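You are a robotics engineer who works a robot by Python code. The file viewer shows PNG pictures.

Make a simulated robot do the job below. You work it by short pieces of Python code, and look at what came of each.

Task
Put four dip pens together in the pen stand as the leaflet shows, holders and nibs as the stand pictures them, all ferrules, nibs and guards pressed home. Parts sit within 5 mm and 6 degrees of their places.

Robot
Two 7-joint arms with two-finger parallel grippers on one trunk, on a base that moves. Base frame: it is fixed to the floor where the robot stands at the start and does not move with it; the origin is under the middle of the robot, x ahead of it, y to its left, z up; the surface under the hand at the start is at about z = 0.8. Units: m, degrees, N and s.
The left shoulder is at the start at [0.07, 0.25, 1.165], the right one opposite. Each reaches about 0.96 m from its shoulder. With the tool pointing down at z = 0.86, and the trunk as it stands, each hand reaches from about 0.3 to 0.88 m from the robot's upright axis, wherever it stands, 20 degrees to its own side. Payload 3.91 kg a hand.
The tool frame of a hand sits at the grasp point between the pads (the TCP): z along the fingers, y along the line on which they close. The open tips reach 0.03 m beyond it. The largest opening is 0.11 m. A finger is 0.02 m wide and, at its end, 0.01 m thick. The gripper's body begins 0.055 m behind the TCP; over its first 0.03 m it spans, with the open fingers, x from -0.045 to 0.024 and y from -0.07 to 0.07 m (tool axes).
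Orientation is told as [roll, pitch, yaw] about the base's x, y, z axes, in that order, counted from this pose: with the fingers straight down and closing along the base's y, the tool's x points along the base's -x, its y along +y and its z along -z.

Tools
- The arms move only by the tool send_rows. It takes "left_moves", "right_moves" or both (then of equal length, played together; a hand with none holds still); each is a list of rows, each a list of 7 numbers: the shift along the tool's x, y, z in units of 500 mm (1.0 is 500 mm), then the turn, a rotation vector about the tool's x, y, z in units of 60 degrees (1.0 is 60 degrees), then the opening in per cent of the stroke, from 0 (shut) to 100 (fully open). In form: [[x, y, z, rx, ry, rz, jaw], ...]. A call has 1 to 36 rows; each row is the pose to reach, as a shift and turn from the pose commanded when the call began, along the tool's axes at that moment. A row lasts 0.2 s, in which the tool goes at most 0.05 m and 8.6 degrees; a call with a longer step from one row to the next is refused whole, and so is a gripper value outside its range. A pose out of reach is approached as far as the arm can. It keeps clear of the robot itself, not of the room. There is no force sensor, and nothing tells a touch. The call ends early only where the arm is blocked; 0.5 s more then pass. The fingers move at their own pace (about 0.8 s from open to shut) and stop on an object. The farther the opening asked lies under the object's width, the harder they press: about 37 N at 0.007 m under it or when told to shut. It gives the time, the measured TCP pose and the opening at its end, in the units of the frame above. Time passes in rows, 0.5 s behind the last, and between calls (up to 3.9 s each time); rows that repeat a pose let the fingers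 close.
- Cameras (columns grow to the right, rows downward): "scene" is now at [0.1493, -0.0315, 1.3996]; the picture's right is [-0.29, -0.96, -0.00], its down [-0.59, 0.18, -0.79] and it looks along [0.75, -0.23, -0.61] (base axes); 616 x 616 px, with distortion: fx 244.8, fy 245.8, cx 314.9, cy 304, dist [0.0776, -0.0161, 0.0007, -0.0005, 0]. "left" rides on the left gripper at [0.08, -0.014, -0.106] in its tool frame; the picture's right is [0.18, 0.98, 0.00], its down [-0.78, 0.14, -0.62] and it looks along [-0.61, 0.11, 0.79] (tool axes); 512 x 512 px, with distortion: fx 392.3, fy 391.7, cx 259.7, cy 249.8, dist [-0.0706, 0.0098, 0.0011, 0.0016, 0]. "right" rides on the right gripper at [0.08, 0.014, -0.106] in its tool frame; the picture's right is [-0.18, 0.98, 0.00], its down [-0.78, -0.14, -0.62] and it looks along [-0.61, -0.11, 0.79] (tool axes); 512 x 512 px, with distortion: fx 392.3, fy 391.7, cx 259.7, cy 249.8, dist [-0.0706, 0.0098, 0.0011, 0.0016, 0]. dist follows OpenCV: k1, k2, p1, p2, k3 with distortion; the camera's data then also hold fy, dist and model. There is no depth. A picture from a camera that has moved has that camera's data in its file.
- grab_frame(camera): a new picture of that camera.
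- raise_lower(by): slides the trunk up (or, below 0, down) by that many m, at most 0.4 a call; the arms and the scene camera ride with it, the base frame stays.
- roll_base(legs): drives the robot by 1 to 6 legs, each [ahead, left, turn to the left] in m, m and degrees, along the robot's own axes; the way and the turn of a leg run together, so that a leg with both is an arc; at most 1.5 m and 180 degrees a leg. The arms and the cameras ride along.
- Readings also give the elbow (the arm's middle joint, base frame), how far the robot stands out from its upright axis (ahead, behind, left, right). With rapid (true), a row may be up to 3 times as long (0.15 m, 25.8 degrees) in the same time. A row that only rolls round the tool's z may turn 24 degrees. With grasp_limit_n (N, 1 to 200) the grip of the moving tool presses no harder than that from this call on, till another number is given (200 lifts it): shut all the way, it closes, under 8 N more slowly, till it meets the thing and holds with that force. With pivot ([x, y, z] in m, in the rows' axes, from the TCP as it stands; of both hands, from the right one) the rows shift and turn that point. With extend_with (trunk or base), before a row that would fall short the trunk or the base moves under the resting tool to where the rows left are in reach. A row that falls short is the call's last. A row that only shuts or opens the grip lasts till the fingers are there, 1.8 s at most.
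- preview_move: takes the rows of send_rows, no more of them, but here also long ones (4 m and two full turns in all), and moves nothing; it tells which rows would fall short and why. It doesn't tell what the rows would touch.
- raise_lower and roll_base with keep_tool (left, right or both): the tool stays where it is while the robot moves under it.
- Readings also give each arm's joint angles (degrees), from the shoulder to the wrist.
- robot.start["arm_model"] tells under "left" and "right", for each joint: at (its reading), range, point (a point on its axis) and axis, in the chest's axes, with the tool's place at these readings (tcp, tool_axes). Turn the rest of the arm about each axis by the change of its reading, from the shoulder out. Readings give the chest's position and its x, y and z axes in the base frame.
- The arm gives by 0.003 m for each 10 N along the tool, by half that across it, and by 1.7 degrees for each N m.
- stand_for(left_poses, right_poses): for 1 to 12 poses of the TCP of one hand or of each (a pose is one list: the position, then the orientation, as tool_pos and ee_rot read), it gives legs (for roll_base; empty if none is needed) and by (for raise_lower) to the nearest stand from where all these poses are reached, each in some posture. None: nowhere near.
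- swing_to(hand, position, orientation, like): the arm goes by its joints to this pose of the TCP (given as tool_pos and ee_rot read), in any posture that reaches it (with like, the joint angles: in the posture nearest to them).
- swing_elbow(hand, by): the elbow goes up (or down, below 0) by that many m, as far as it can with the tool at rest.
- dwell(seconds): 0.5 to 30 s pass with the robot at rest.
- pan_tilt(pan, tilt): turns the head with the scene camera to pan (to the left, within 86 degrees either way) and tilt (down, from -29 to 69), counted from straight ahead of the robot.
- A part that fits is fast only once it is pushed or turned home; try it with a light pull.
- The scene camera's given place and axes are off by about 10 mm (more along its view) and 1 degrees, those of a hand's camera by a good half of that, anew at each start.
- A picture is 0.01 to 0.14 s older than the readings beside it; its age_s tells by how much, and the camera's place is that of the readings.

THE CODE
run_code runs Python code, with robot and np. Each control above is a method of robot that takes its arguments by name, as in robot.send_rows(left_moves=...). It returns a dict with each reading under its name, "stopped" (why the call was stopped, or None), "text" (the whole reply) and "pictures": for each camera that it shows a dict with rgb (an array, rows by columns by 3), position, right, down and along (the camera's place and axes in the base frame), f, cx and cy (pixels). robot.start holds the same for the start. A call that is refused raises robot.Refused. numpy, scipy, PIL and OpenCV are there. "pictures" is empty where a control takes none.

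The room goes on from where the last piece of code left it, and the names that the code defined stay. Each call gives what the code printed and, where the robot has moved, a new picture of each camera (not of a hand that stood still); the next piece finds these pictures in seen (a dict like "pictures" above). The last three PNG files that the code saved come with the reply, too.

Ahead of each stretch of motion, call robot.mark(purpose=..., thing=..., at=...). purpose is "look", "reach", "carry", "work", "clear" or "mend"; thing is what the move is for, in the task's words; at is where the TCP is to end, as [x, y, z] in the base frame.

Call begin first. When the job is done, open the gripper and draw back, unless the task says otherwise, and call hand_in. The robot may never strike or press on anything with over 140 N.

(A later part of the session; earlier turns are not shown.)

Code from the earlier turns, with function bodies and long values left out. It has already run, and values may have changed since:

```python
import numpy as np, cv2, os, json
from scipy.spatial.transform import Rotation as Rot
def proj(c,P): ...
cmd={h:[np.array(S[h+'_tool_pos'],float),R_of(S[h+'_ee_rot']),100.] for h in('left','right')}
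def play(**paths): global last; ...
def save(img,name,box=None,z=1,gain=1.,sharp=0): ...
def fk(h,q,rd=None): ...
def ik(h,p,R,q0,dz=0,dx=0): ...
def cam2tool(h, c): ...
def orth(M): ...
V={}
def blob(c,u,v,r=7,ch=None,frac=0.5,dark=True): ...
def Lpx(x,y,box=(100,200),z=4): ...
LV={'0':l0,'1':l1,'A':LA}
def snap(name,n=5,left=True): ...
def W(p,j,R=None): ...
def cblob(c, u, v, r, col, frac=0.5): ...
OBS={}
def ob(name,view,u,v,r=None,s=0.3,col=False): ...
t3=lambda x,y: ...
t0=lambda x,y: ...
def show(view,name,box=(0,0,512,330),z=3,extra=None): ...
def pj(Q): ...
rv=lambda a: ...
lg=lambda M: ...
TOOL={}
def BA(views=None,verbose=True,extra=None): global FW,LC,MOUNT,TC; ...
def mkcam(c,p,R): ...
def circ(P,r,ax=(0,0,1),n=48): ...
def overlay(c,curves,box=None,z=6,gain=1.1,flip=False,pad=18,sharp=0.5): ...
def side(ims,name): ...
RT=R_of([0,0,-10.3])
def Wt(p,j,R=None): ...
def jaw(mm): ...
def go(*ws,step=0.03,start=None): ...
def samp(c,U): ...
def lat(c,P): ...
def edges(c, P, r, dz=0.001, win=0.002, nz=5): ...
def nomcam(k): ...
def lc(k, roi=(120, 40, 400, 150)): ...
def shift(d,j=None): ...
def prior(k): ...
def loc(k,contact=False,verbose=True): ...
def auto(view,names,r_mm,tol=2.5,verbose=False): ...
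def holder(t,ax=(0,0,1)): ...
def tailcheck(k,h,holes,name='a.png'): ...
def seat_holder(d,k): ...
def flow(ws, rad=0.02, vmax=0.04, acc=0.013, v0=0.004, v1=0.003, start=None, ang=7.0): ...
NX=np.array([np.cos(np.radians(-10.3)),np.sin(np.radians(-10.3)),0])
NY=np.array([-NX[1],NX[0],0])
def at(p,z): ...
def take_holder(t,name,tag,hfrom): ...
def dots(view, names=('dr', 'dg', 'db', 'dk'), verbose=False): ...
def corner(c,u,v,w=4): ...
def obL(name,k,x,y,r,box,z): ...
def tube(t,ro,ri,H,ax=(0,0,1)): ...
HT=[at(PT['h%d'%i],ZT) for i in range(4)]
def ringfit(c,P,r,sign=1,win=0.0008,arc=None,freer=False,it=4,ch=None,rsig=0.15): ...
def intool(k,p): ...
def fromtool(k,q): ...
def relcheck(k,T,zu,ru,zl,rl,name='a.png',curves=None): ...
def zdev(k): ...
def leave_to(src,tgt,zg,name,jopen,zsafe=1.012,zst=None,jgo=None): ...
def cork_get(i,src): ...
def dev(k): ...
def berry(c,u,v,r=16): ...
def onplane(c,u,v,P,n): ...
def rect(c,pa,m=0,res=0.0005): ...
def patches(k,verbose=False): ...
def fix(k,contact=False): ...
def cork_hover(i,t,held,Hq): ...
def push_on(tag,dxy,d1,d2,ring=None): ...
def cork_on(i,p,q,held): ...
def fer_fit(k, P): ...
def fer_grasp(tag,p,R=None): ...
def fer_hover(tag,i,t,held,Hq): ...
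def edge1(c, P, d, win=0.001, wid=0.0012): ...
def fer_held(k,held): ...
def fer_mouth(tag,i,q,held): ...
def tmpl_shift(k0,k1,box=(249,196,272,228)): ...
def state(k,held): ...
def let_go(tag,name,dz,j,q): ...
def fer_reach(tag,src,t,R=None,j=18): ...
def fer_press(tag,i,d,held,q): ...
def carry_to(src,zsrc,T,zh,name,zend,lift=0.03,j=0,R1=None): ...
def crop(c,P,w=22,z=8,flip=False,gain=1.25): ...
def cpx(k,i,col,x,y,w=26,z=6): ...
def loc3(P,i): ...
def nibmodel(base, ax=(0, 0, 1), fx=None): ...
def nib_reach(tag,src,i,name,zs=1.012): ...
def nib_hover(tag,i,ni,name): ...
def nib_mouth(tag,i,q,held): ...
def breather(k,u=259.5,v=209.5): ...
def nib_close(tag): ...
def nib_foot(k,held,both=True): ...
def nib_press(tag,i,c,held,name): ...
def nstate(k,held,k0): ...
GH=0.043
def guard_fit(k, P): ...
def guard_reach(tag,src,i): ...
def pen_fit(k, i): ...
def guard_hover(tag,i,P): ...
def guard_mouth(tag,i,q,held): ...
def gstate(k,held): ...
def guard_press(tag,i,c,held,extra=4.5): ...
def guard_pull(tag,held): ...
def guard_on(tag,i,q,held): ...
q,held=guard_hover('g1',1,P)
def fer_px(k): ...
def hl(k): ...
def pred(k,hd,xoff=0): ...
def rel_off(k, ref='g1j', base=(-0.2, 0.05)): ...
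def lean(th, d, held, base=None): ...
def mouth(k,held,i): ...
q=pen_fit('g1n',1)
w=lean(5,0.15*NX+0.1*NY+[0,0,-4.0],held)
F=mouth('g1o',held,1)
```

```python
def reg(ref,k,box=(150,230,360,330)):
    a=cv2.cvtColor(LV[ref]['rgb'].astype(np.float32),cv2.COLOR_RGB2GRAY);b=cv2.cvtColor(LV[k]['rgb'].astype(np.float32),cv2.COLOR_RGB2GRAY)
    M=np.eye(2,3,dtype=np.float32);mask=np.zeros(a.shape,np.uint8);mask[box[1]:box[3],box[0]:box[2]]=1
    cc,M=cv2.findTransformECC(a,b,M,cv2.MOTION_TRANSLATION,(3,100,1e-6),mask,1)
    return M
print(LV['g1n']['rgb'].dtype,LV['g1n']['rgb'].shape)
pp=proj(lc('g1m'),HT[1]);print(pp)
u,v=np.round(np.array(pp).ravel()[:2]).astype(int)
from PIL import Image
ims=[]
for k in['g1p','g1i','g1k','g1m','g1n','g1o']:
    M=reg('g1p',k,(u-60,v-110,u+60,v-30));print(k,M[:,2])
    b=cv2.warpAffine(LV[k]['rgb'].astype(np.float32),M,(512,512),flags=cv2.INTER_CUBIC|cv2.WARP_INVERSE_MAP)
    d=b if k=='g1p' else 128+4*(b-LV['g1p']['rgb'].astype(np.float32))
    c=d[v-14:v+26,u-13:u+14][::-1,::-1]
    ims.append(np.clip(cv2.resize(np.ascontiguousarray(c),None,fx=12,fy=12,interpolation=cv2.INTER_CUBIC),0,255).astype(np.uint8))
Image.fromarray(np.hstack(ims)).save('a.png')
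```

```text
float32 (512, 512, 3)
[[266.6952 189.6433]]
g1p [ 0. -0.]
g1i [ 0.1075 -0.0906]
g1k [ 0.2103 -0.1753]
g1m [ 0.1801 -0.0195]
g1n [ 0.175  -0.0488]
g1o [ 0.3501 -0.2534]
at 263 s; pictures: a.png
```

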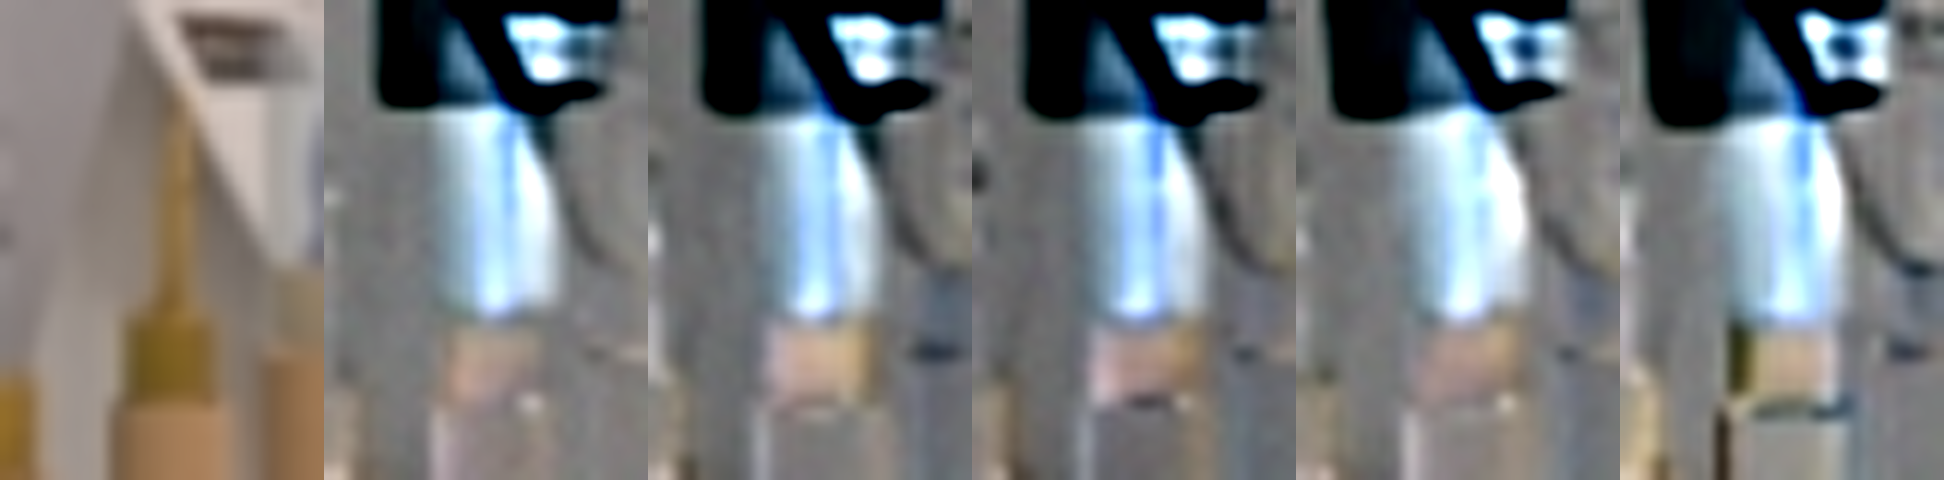

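```python
def halfedges(pr,x0):
    x=np.arange(len(pr))+x0;xs=np.linspace(x[0],x[-1],400)
    from scipy.interpolate import CubicSpline
    s=CubicSpline(x,pr);g=s(xs,1);m=len(xs)//2
    def cen(gg,xx):
        i=gg.argmax();w=np.clip(gg-0.4*gg[i],0,None)*(np.abs(xx-xx[i])<1.6);return (w*xx).sum()/w.sum()
    return cen(g[:m],xs[:m]),cen(-g[m:],xs[m:])
def side_off(k,ref,i,rows=(3,7)):
    u,v=np.round(np.array(proj(lc(ref),HT[i])).ravel()[:2]).astype(int)
    M=reg(ref,k,(u-60,v-110,u+60,v-30))
    b=cv2.warpAffine(LV[k]['rgb'].astype(np.float32),M,(512,512),flags=cv2.INTER_CUBIC|cv2.WARP_INVERSE_MAP);a=LV[ref]['rgb']
    yel=(b[...,0]+b[...,1])/2-b[...,2]
    f=halfedges(yel[v-6:v-2,u-8:u+8].mean(0),u-8)
    al=((b-a).mean(2)/np.maximum(225-a.mean(2),25))[v+rows[0]:v+rows[1],u-8:u+8].mean(0)
    g=halfedges(np.minimum(al,np.median(al[4:12])*1.0),u-8)
    sc=392/np.linalg.norm(lc(ref)['position']-HT[i])*1e-3
    print(k,'ferrule',np.round(f,2),round(np.mean(f),2),'guard',np.round(g,2),round(np.mean(g),2),'guard-pen x mm',round((np.mean(g)-np.mean(f))/sc,2),'px/mm',round(sc,2));return al
for k in['g1i','g1k','g1l','g1m','g1n','g1o']: print(np.round(side_off(k,'g1p',1),2))
for k in['g2i','g2s1','g2s2','g2r']: print(np.round(side_off(k,'g2p',2),2))
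```

```text
g1i ferrule [262.68 269.99] 266.34 guard [260.94 268.04] 264.49 guard-pen x mm -2.75 px/mm 0.67
[-0.07 -0.02  0.09  0.2   0.26  0.26  0.24  0.26  0.23  0.16  0.11  0.05  0.01 -0.02 -0.02 -0.01]
g1k ferrule [262.42 269.63] 266.02 guard [261.16 268.45] 264.8 guard-pen x mm -1.81 px/mm 0.67
[-0.1  -0.04  0.04  0.15  0.22  0.21  0.18  0.23  0.22  0.14  0.07  0.02 -0.01 -0.04 -0.04 -0.05]
g1l ferrule [262.5  269.71] 266.11 guard [261.19 268.74] 264.97 guard-pen x mm -1.69 px/mm 0.67
[-0.06 -0.03  0.06  0.18  0.24  0.23  0.17  0.22  0.21  0.15  0.1   0.05  0.   -0.04 -0.03 -0.03]
g1m ferrule [262.34 269.69] 266.02 guard [260.85 269.85] 265.35 guard-pen x mm -1.0 px/mm 0.67
[-0.12 -0.05  0.06  0.16  0.2   0.21  0.18  0.23  0.22  0.15  0.08  0.02 -0.04 -0.06 -0.05 -0.05]
g1n ferrule [262.47 269.76] 266.11 guard [261.25 269.98] 265.61 guard-pen x mm -0.75 px/mm 0.67
[-0.06 -0.02  0.08  0.21  0.25  0.26  0.26  0.29  0.27  0.19  0.14  0.08  0.   -0.02 -0.01 -0.01]
g1o ferrule [262.87 270.2 ] 266.53 guard [261.79 270.46] 266.13 guard-pen x mm -0.6 px/mm 0.67
[-0.07 -0.03  0.02  0.15  0.27  0.27  0.24  0.25  0.25  0.19  0.17  0.12  0.05  0.01  0.01 -0.01]
g2i ferrule [251.   257.36] 254.18 guard [251.59 255.81] 253.7 guard-pen x mm -0.79 px/mm 0.6
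[-0.07 -0.06 -0.08 -0.35 -0.9  -1.11 -0.76  0.    0.15 -0.29 -1.36 -1.69 -1.17 -0.48 -0.29 -0.16]
g2s1 ferrule [250.96 257.54] 254.25 guard [251.58 255.84] 253.71 guard-pen x mm -0.89 px/mm 0.6
[ 0.01 -0.    0.02 -0.21 -0.71 -0.87 -0.56  0.06  0.21 -0.17 -1.15 -1.47 -0.96 -0.3  -0.23 -0.12]
g2s2 ferrule [251.11 257.41] 254.26 guard [251.64 255.89] 253.77 guard-pen x mm -0.81 px/mm 0.6
[-0.03 -0.03 -0.01 -0.18 -0.68 -1.02 -0.74 -0.03  0.17 -0.21 -1.21 -1.62 -1.26 -0.59 -0.2  -0.07]
g2r ferrule [250.73 256.92] 253.83 guard [252.11 255.69] 253.9 guard-pen x mm 0.12 px/mm 0.6
[-0.05 -0.09 -0.1  -0.2  -0.45 -1.09 -0.94 -0.11  0.18 -0.24 -1.42 -1.77 -1.39 -0.54 -0.23 -0.12]
at 263 s; pictures: none, as the robot has not moved
```

```python
w1=lean(5,[0,0,4.9],held);w2=lean(6,1.6*NX+[0,0,5.0],held)
play(right=flow([w1,w2],vmax=0.003,rad=0.0008))
snap('g1q');fix('g1q',True);F=mouth('g1q',held,1);q=pen_fit('g1q',1);print('pen',(q-HT[1])*1e3)
print(np.round(side_off('g1q','g1p',1),2))
side([overlay(V[k],[],box=(240,145,285,205),z=10,gain=1.2,sharp=1) for k in['g1n','g1q']]+[overlay(LV[k],[],box=(245,165,290,215),z=11,flip=True,sharp=1) for k in['g1n','g1q']],'a.png')
```

```text
right t 263.6 pos [ 0.7684 -0.4097  1.0175] rpy [-0.1, 6.0, -10.3] open 0.0144 err mm [-1.6  1.7  0.5] deg [-0.15  0.03  0.09]
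g1q camtool [ 0.7701 -0.4116  1.0173] d [ 0.14 -0.21  0.26] [ -0.19   5.88 -10.36]
g1q tool [ 0.7698 -0.4107  1.0178] dev [0.06 0.42 0.73] [-2.7 -0.6 -0.8] n 8 rms px 0.18
g1q mouth - hole (NX,NY) mm [ 1.78 -0.36] z 0.9631
  cork sides [0.0702 0.1657] [[-0.0, 7.6], [-0.0, 7.61], [-0.03, 7.61]] ferrule lip [ 0.3208 -0.2818] 0.18
pen [ 0.3819 -0.1364 -0.9   ]
g1q ferrule [262.78 269.82] 266.3 guard [262.49 273.85] 268.17 guard-pen x mm 2.77 px/mm 0.67
[-0.07 -0.05 -0.04  0.01  0.17  0.25  0.23  0.22  0.22  0.2   0.15  0.11  0.07  0.02  0.01 -0.03]
at 264 s; pictures: scene, a.png
```

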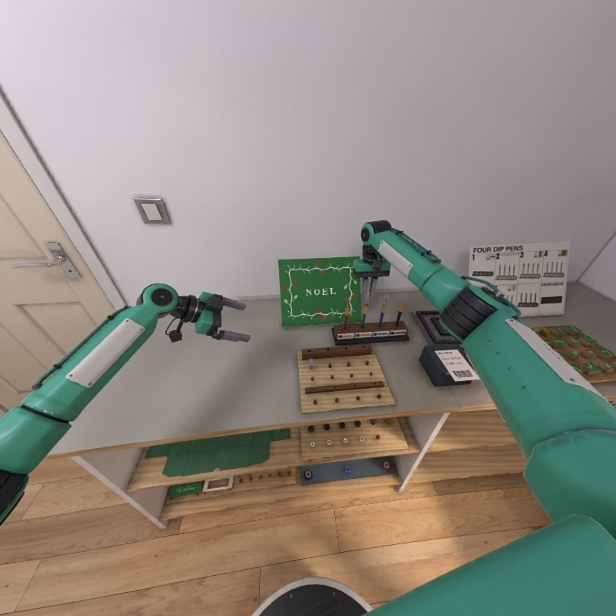

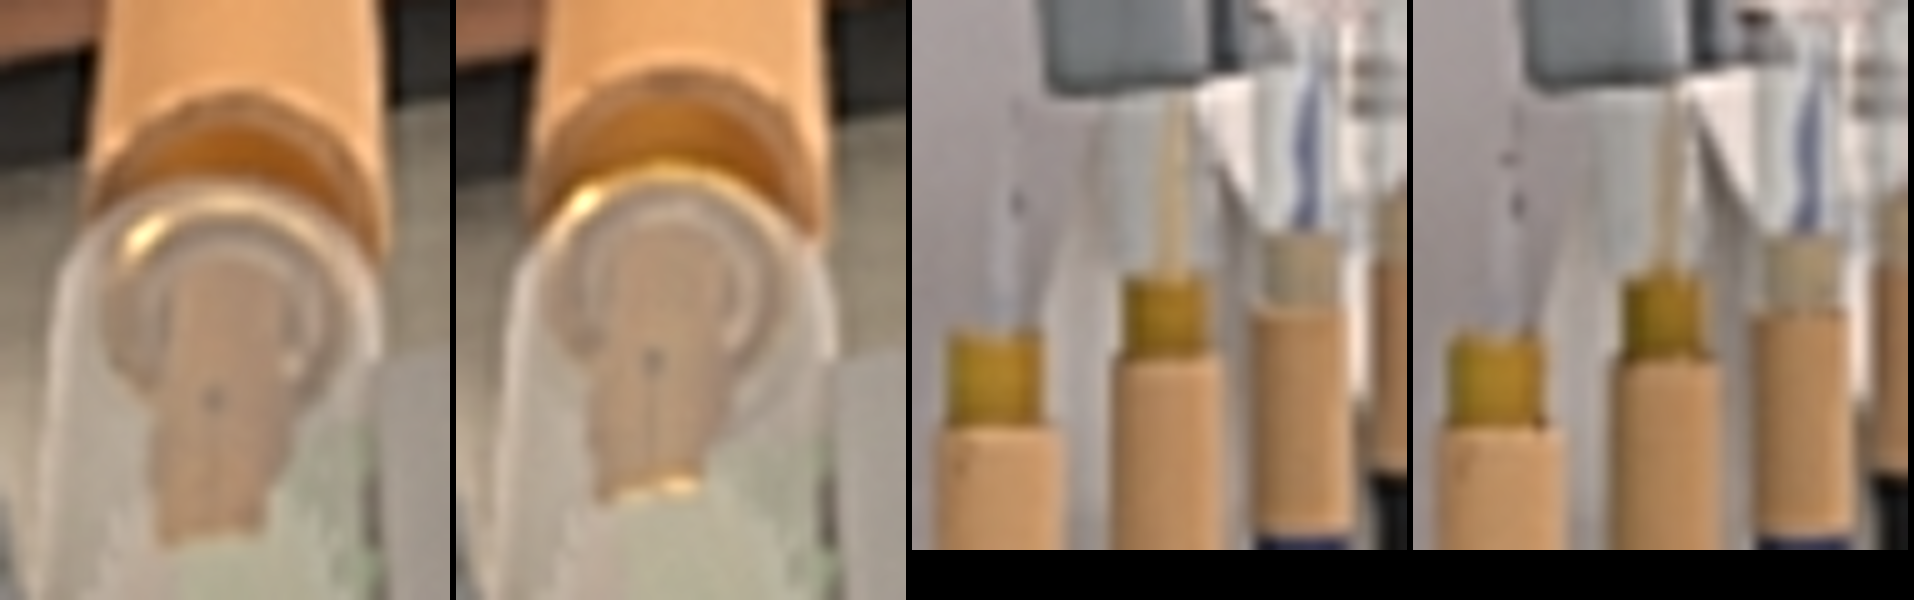

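```python
y=-0.35*NY
ws=[lean(6,y+[0,0,-1.4],held),lean(6,y-1.0*NX+[0,0,-2.6],held),lean(6,y-1.1*NX+[0,0,-4.3],held)]
play(right=flow(ws,vmax=0.0008,rad=0.0004))
snap('g1t');fix('g1t',True);F=mouth('g1t',held,1)
side([overlay(V[k],[],box=(240,145,285,205),z=10,gain=1.2,sharp=1) for k in['g1q','g1t']]+[overlay(LV[k],[],box=(245,165,290,215),z=11,flip=True,sharp=1) for k in['g1q','g1t']],'a.png')
```

```text
right t 264.9 pos [ 0.7707 -0.4121  1.016 ] rpy [0.0, 6.0, -10.4] open 0.0144 err mm [ 1.9 -0.6  3.3] deg [-0.05  0.01 -0.02]
g1t camtool [ 0.7699 -0.411   1.0151] d [1.04 0.53 2.33] [ -0.04   5.88 -10.35]
g1t tool [ 0.7694 -0.4114  1.0157] dev [ 0.76 -0.09  2.9 ] [-0.6  0.6 -0.7] n 11 rms px 0.17
g1t mouth - hole (NX,NY) mm [ 1.37 -0.99] z 0.961
at 265 s; pictures: scene, a.png
```

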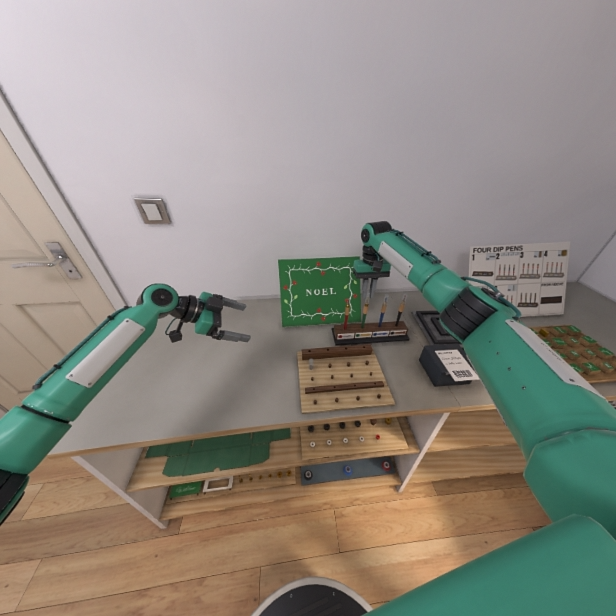

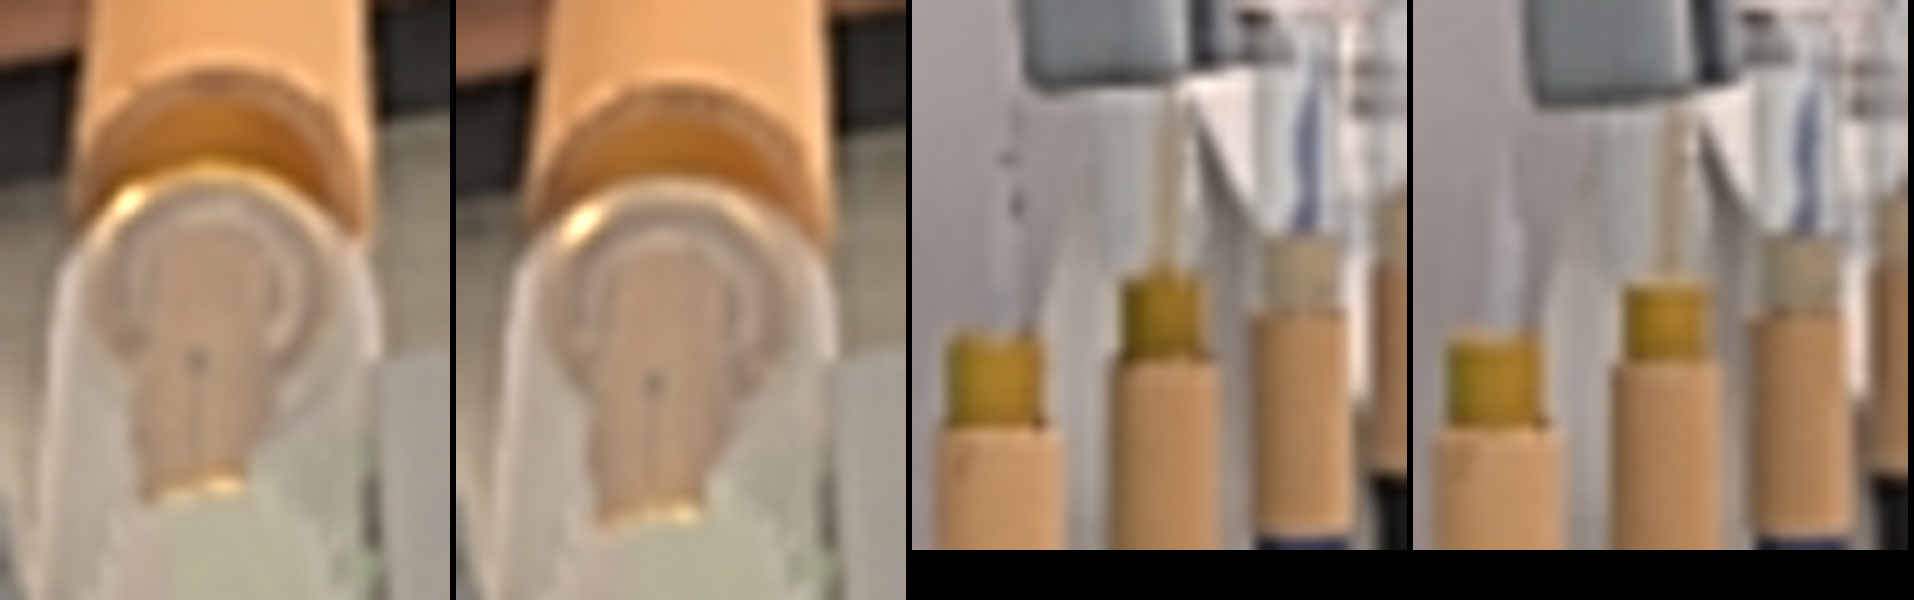

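```python
y=-0.15*NY
ws=[lean(6,y-0.5*NX+[0,0,1.2],held),lean(6,y-1.9*NX+[0,0,1.2],held)]
play(right=flow(ws,vmax=0.0008,rad=0.0004))
snap('g1u');fix('g1u',True);F=mouth('g1u',held,1)
side([overlay(V[k],[],box=(240,145,285,205),z=10,gain=1.2,sharp=1) for k in['g1t','g1u']]+[overlay(LV[k],[],box=(245,165,290,215),z=11,flip=True,sharp=1) for k in['g1t','g1u']],'a.png')
```

```text
right t 265.9 pos [ 0.7678 -0.4103  1.0146] rpy [0.0, 6.0, -10.4] open 0.0144 err mm [0.9 1.  0.7] deg [-0.05  0.01 -0.02]
g1u camtool [ 0.7672 -0.4108  1.0147] d [0.28 0.51 0.79] [ -0.16   5.94 -10.38]
g1u tool [ 0.7673 -0.4107  1.015 ] dev [0.53 0.45 0.99] [-0.9 -0.5 -1.6] n 13 rms px 0.2
g1u mouth - hole (NX,NY) mm [-0.79 -0.65] z 0.9602
at 266 s; pictures: scene, a.png
```

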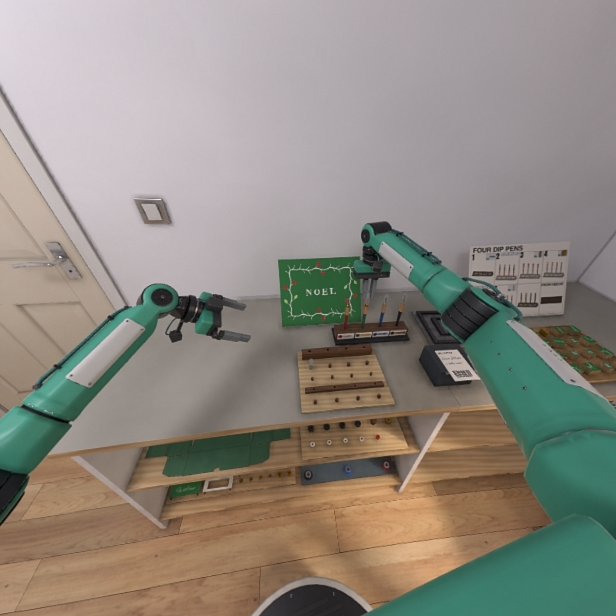

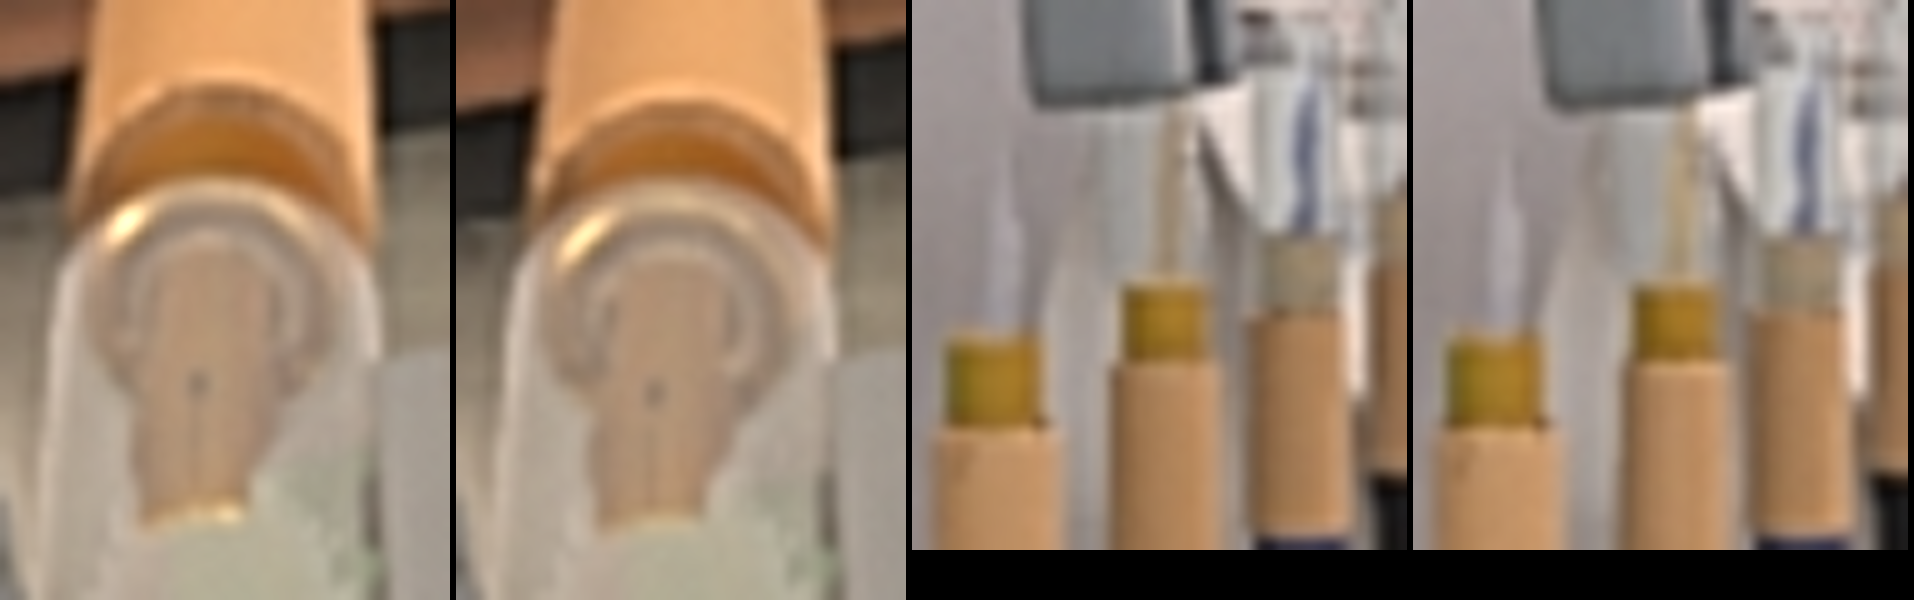

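```python
ws=[lean(6,-0.2*NX+[0,0,-1.5],held),lean(5,-0.2*NX+[0,0,-3.0],held)]
play(right=flow(ws,vmax=0.001,rad=0.0004))
snap('g1v');fix('g1v',True);F=mouth('g1v',held,1)
side([overlay(V[k],[],box=(240,145,285,205),z=10,gain=1.2,sharp=1) for k in['g1u','g1v']]+[overlay(LV[k],[],box=(245,165,290,215),z=11,flip=True,sharp=1) for k in['g1u','g1v']],'a.png')
```

```text
right t 267.1 pos [ 0.7656 -0.4112  1.016 ] rpy [0.0, 5.2, -10.5] open 0.0144 err mm [-0.2 -0.1  5. ] deg [-0.01  0.21 -0.12]
g1v camtool [ 0.766  -0.41    1.0157] d [0.18 1.11 4.67] [ -0.21   5.15 -10.47]
g1v tool [ 0.7657 -0.4104  1.0151] dev [0.11 0.53 4.02] [-1.7  3.4 -2.5] n 16 rms px 0.16
g1v mouth - hole (NX,NY) mm [-1.63 -0.73] z 0.9603
at 267 s; pictures: scene, a.png
```

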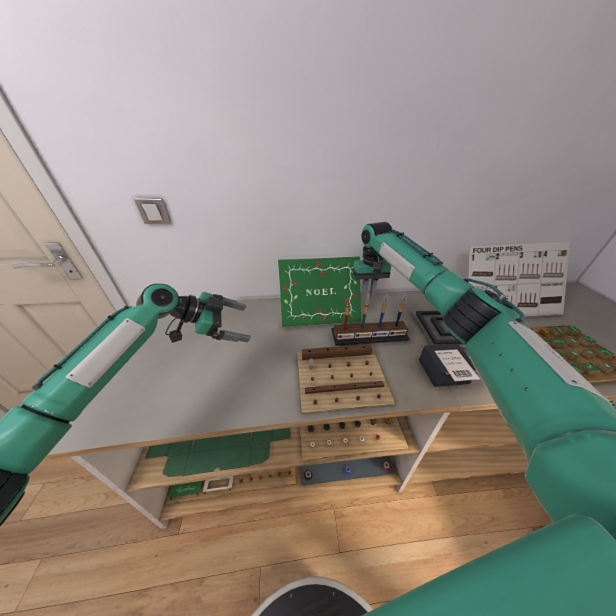

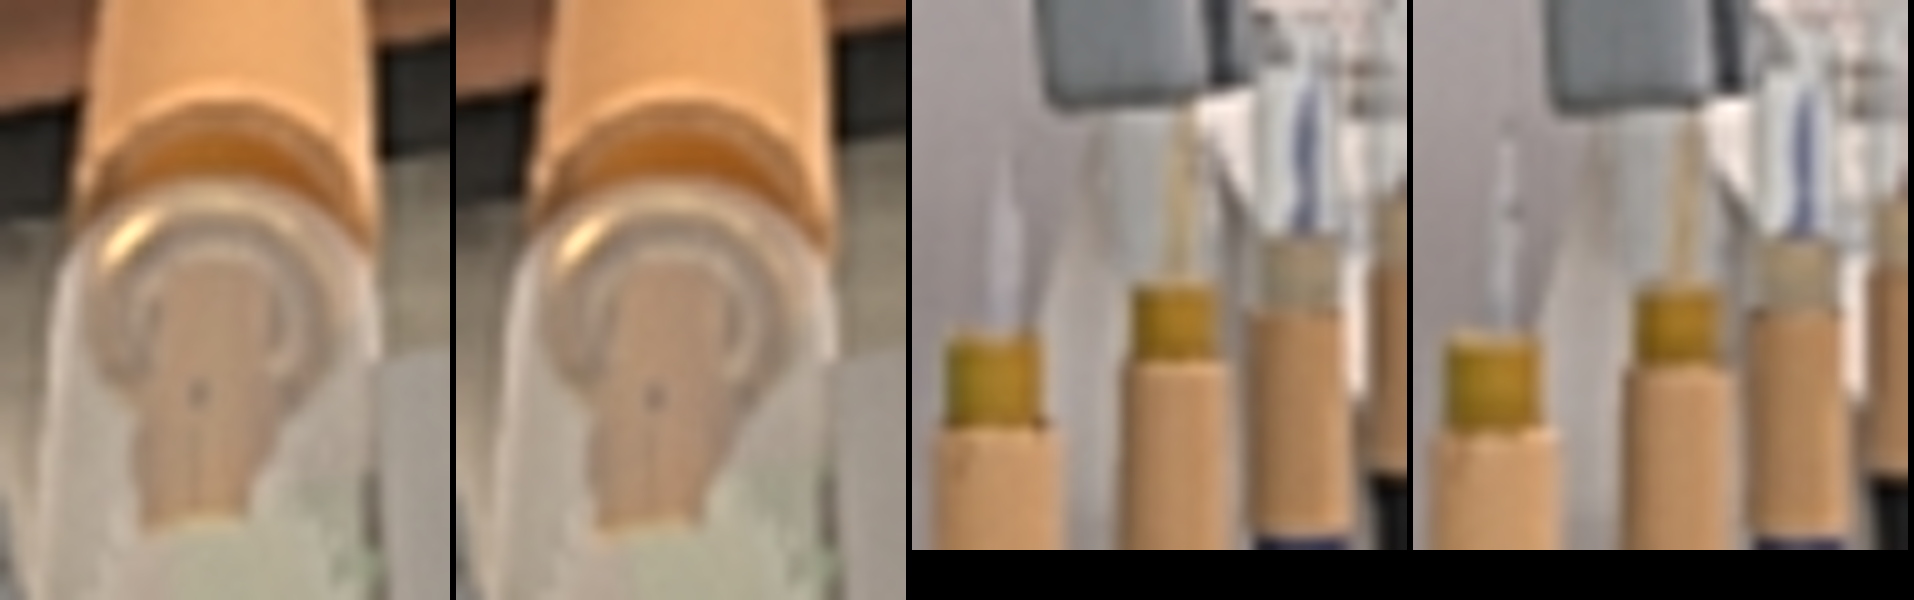

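```python
ws=[lean(5,-0.2*NX+[0,0,2.7],held),lean(4.5,-1.7*NX+[0,0,2.7],held)]
play(right=flow(ws,vmax=0.001,rad=0.0004))
snap('g1w');fix('g1w',True);F=mouth('g1w',held,1)
side([overlay(V[k],[],box=(240,145,285,205),z=10,gain=1.2,sharp=1) for k in['g1v','g1w']]+[overlay(LV[k],[],box=(245,165,290,215),z=11,flip=True,sharp=1) for k in['g1v','g1w']],'a.png')
```

```text
right t 268.3 pos [ 0.7636 -0.4103  1.0163] rpy [-0.1, 4.8, -10.5] open 0.0144 err mm [-0.1  0.4  2.5] deg [-0.09  0.32 -0.12]
g1w camtool [ 0.7642 -0.4108  1.0152] d [ 0.55 -0.05  1.42] [ -0.18   4.66 -10.52]
g1w tool [ 0.7642 -0.4103  1.0154] dev [0.74 0.26 1.56] [-2.1  4.4 -3.2] n 15 rms px 0.15
g1w mouth - hole (NX,NY) mm [-2.71 -0.92] z 0.9605
at 268 s; pictures: scene, a.png
```

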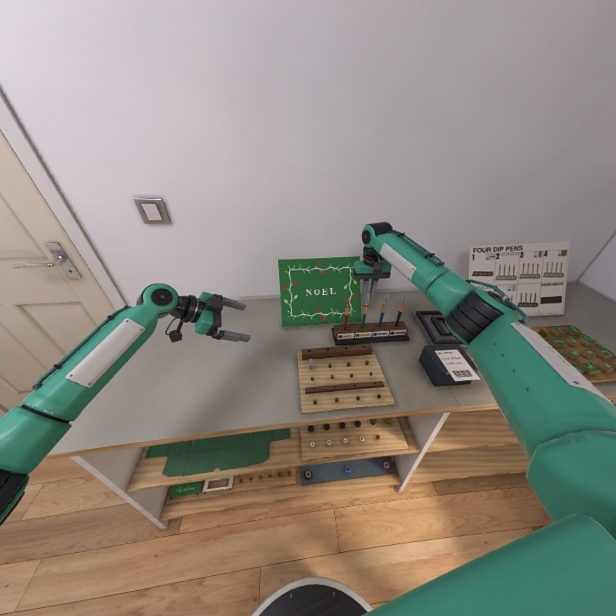

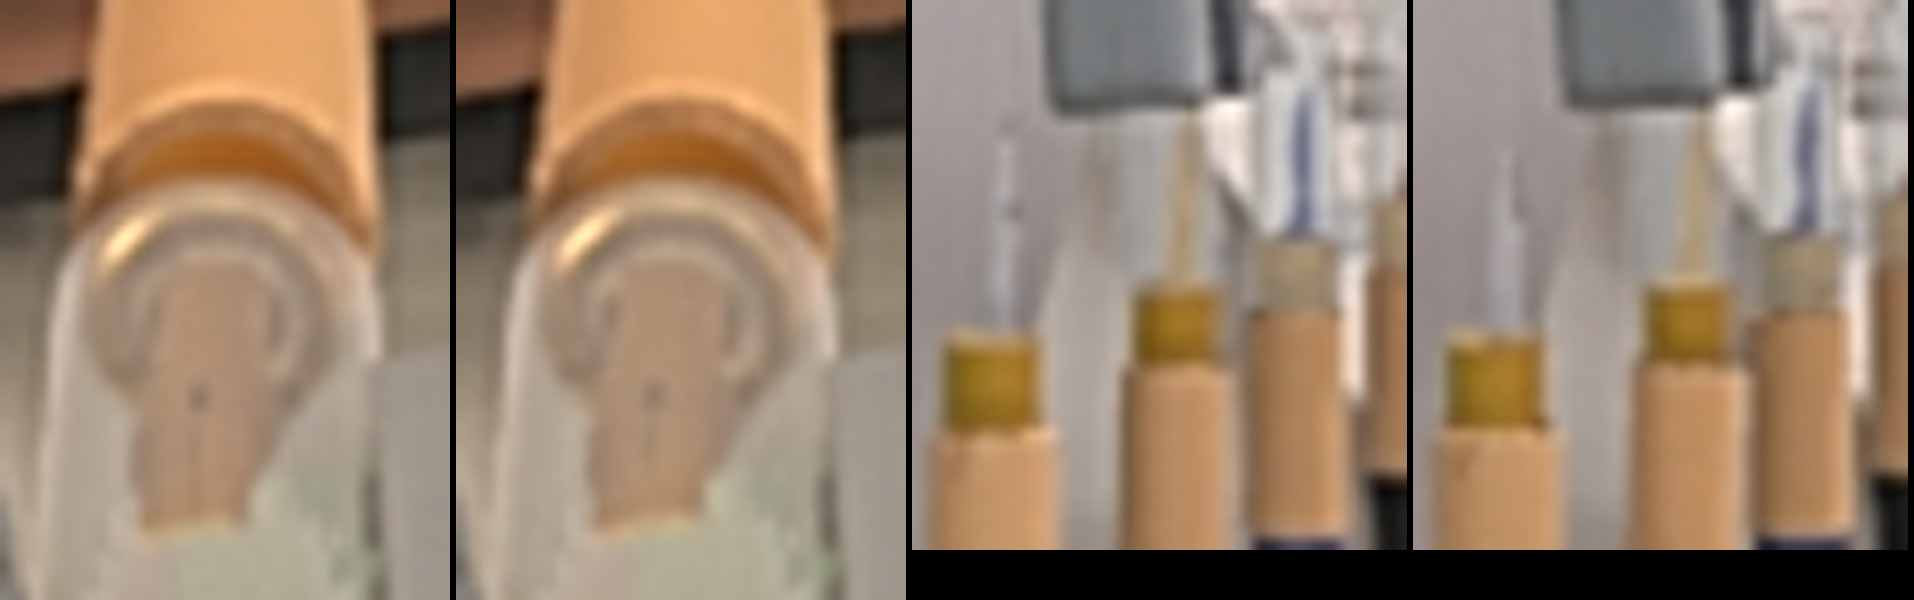

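```python
ws=[lean(6.5,[0,0,1.45],held),lean(6.5,-1.2*NX+[0,0,1.45],held),lean(6.5,-1.6*NX+[0,0,0.2],held),lean(6.0,-1.6*NX+[0,0,-1.6],held)]
play(right=flow(ws,vmax=0.0009,rad=0.0003,ang=1.5))
snap('g1x');fix('g1x',True);F=mouth('g1x',held,1)
side([overlay(V[k],[],box=(240,145,285,205),z=10,gain=1.2,sharp=1) for k in['g1w','g1x']]+[overlay(LV[k],[],box=(245,165,290,215),z=11,flip=True,sharp=1) for k in['g1w','g1x']],'a.png')
```

```text
right t 270.0 pos [ 0.7628 -0.4119  1.0131] rpy [0.0, 5.9, -10.4] open 0.0144 err mm [-0.7 -1.2  1.1] deg [-0.07 -0.09 -0.02]
g1x camtool [ 0.7642 -0.4118  1.0126] d [ 0.67 -1.07  0.59] [ -0.17   5.77 -10.54]
g1x tool [ 0.7637 -0.4109  1.0124] dev [ 0.36 -0.37  0.33] [-0.2 -2.9 -2.6] n 14 rms px 0.13
g1x mouth - hole (NX,NY) mm [-4.19 -1.43] z 0.9577
at 270 s; pictures: scene, a.png
```

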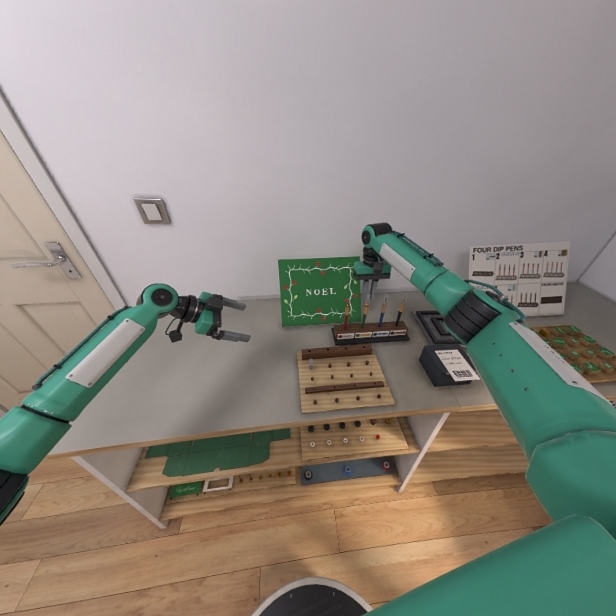

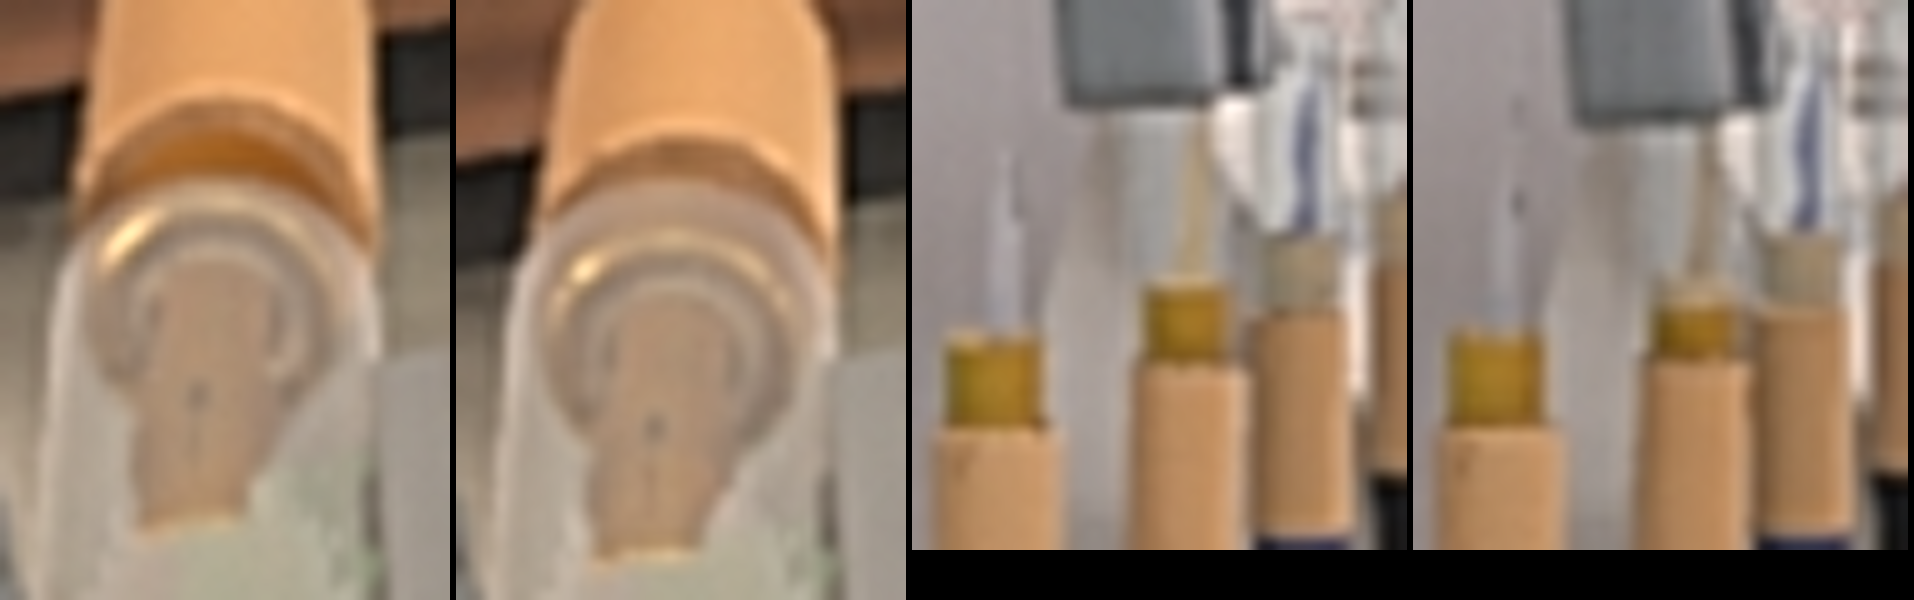

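```python
c0=V['g1i']['cmd'];zc=cmd['right'][0][2]
w1=[np.array([c0[0][0],c0[0][1]-0.0002,zc-0.0018]),c0[1],cmd['right'][2]]
robot.mark(purpose='work',thing='guard',at=list(at(HT[1],1.005)))
play(right=flow([w1],vmax=0.002,ang=2.5))
for k in['g1y','g1s2']:
    for o_ in OBS.values(): o_.pop(k,None)
gstate('g1y',held)
if dev('g1y')[2]<0.0015 and fromtool('g1y',held)[2]-GH<0.958:
    z=prior('g1y')[0][2]-held[2]-GH
    play(right=flow([shift([0,0,(0.9503-z)*1e3-4.5])],vmax=0.004));gstate('g1s2',held)
    ks=['g1y','g1s2']
    side([overlay(V[k],[],box=(235,145,290,255),z=6,gain=1.2,sharp=1) for k in ks]+[overlay(LV[k],[],box=(230,130,300,215),z=8,flip=True,sharp=1) for k in ks],'a.png')
```

```text
right t 271.3 pos [ 0.762  -0.4098  1.0123] rpy [0.0, -0.1, -10.4] open 0.0144 err mm [-0.5  0.2  2.1] deg [-0.07 -0.09 -0.03]
g1y camtool [ 0.762  -0.4099  1.0106] d [-0.51  0.11  0.39] [  0.02  -0.03 -10.42]
g1y tool [ 0.7622 -0.4096  1.0109] dev [-0.15  0.18  0.59] [ 0.5 -1.2 -2. ] n 16 rms px 0.1
   guard foot z 0.9559 xy [ 0.7624 -0.4099] open 0.0144
right t 272.1 pos [ 0.7628 -0.4077  1.006 ] rpy [-0.1, -0.2, -10.4] open 0.0144 err mm [0.3 2.3 5.2] deg [-0.19 -0.17 -0.03]
g1s2 camtool [ 0.7633 -0.4084  1.0053] d [0.78 1.67 4.58] [ -0.11  -0.22 -10.46]
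g1s2 tool [ 0.7623 -0.4086  1.005 ] dev [-0.02  1.21  4.22] [-2.3 -2.5 -2.8] n 15 rms px 0.11
   guard foot z 0.95 xy [ 0.7625 -0.4089] open 0.0144
at 272 s; pictures: scene, right, a.png
```

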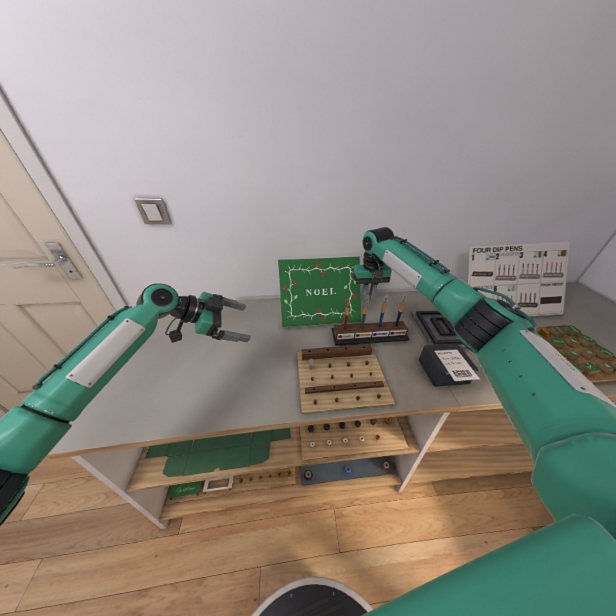

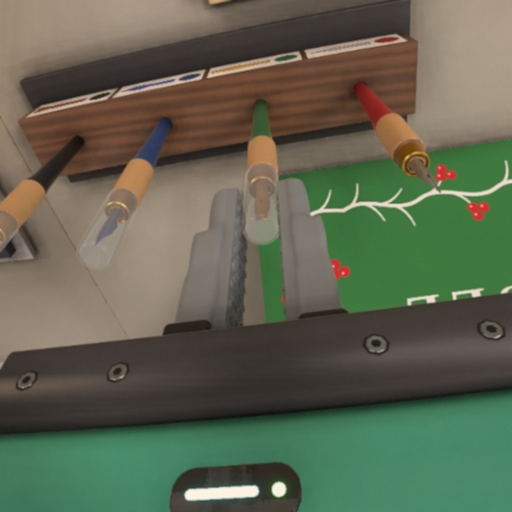

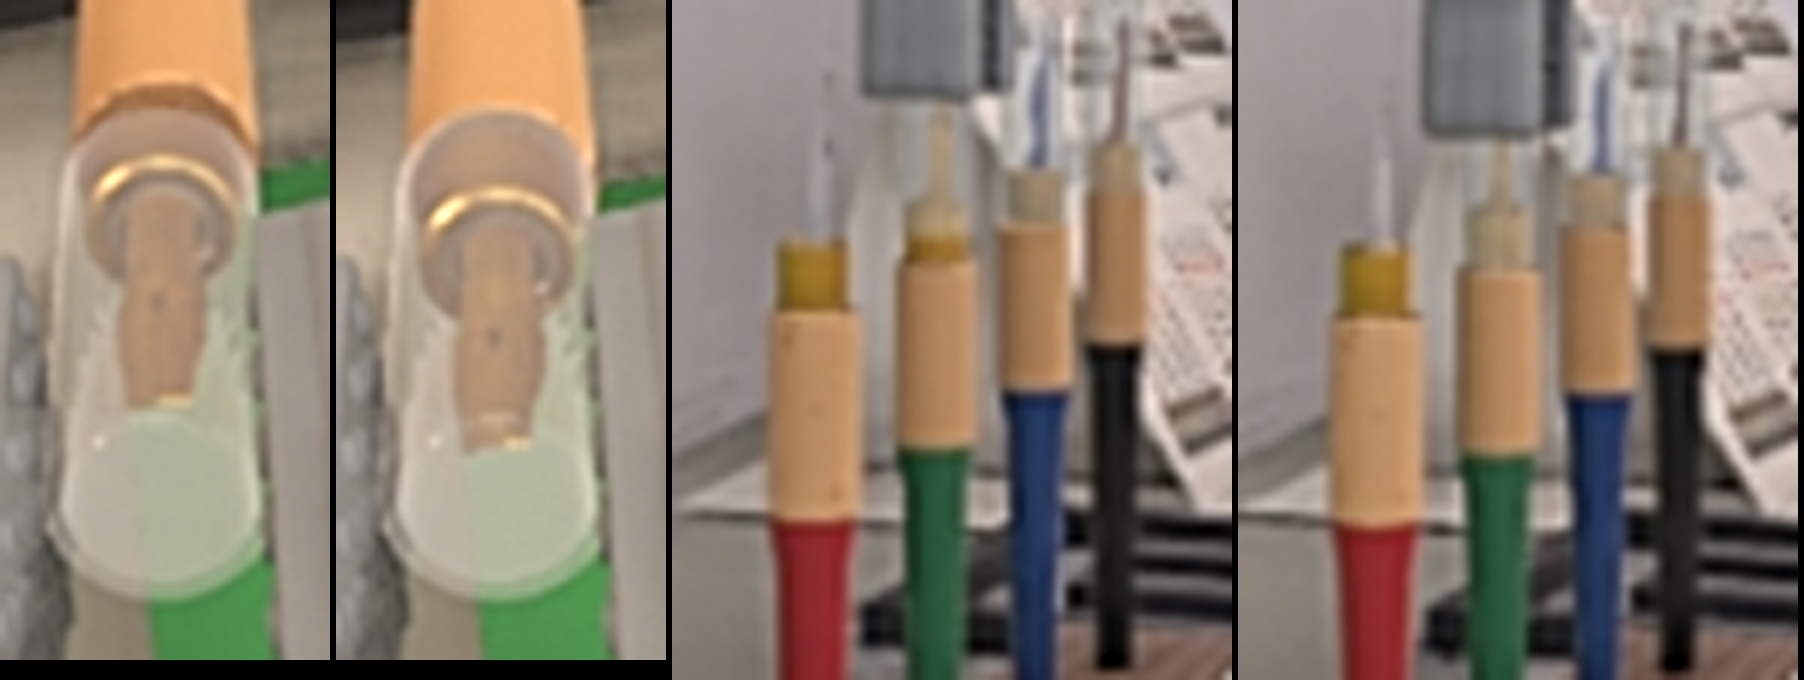

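```python
ok=guard_pull('g1',held);print(ok)
if ok: let_go('g1','guard',-3.0,25,HT[1])
```

```text
right t 272.9 pos [ 0.7626 -0.4102  1.0077] rpy [0.1, -0.1, -10.4] open 0.0144 err mm [ 0.1 -0.2 -0.3] deg [ 0.02 -0.1  -0.03]
g1s3 camtool [ 0.7631 -0.4093  1.0071] d [ 0.56  0.71 -0.92] [  0.05  -0.05 -10.37]
g1s3 tool [ 0.7626 -0.4095  1.0077] dev [ 0.24  0.29 -0.36] [ 1.3 -1.  -1.9] n 16 rms px 0.12
   guard foot z 0.9527 xy [ 0.7627 -0.4097] open 0.0144
pen in picture (np.float64(-0.75), np.float64(-0.5), 0.97)
True
right t 273.5 pos [ 0.7621 -0.4091  1.006 ] rpy [0.1, 0.0, -10.4] open 0.0273 err mm [-0.4  0.9  1. ] deg [ 0.04 -0.01 -0.03]
g1r camtool [ 0.7629 -0.4092  1.0059] d [0.4  0.8  0.94] [  0.12   0.04 -10.43]
g1r tool [ 0.7626 -0.4092  1.0053] dev [0.3  0.58 0.27] [ 1.3 -0.3 -2. ] n 15 rms px 0.12
at 274 s; pictures: scene, right, b.png
```

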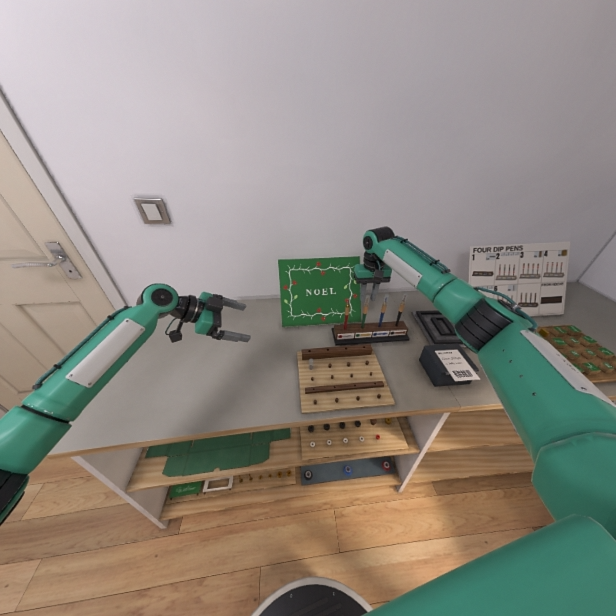

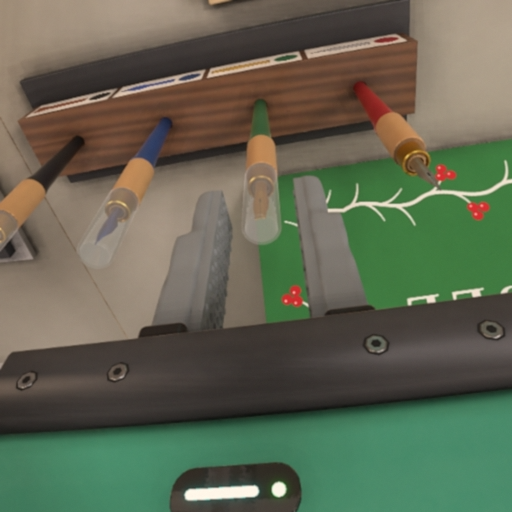

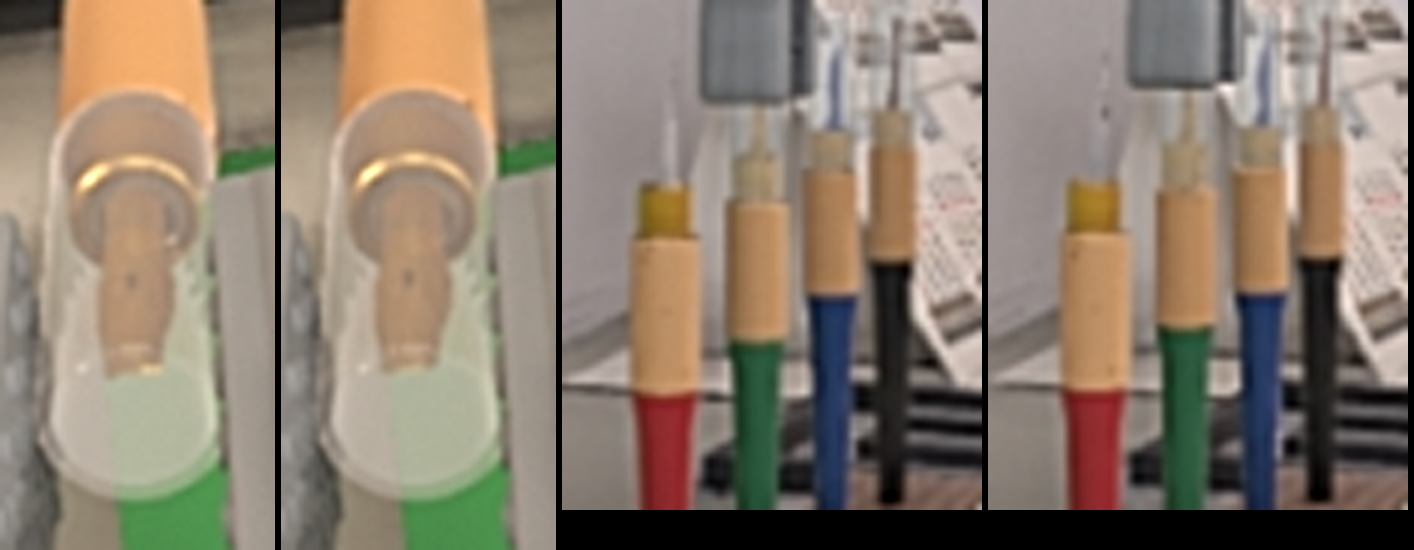

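```python
P=guard_reach('g0',HT[1],0)
```

```text
right t 277.8 pos [ 0.6592 -0.174   0.8616] rpy [-0.1, 0.0, -10.4] open 0.0273 err mm [-0.5 -0.5 -0.6] deg [-0.15  0.03 -0.03]
g0p camtool [ 0.6603 -0.1731  0.8619] d [ 0.63  0.39 -0.25] [ -0.11   0.14 -10.49]
g0p tool [ 0.6594 -0.1735  0.8619] dev [ 0.2  0.  -0.1 -0.5  0.5 -0.8] res 
  edges [[0.01, 7.75], [0.02, 7.76], [-0.02, 7.74]] near foot 0.02 far top -0.02
[ 0.6591 -0.174   0.85  ] [ 0.2401 -0.5372 11.913 ]
at 278 s; pictures: scene, right, a.png
```

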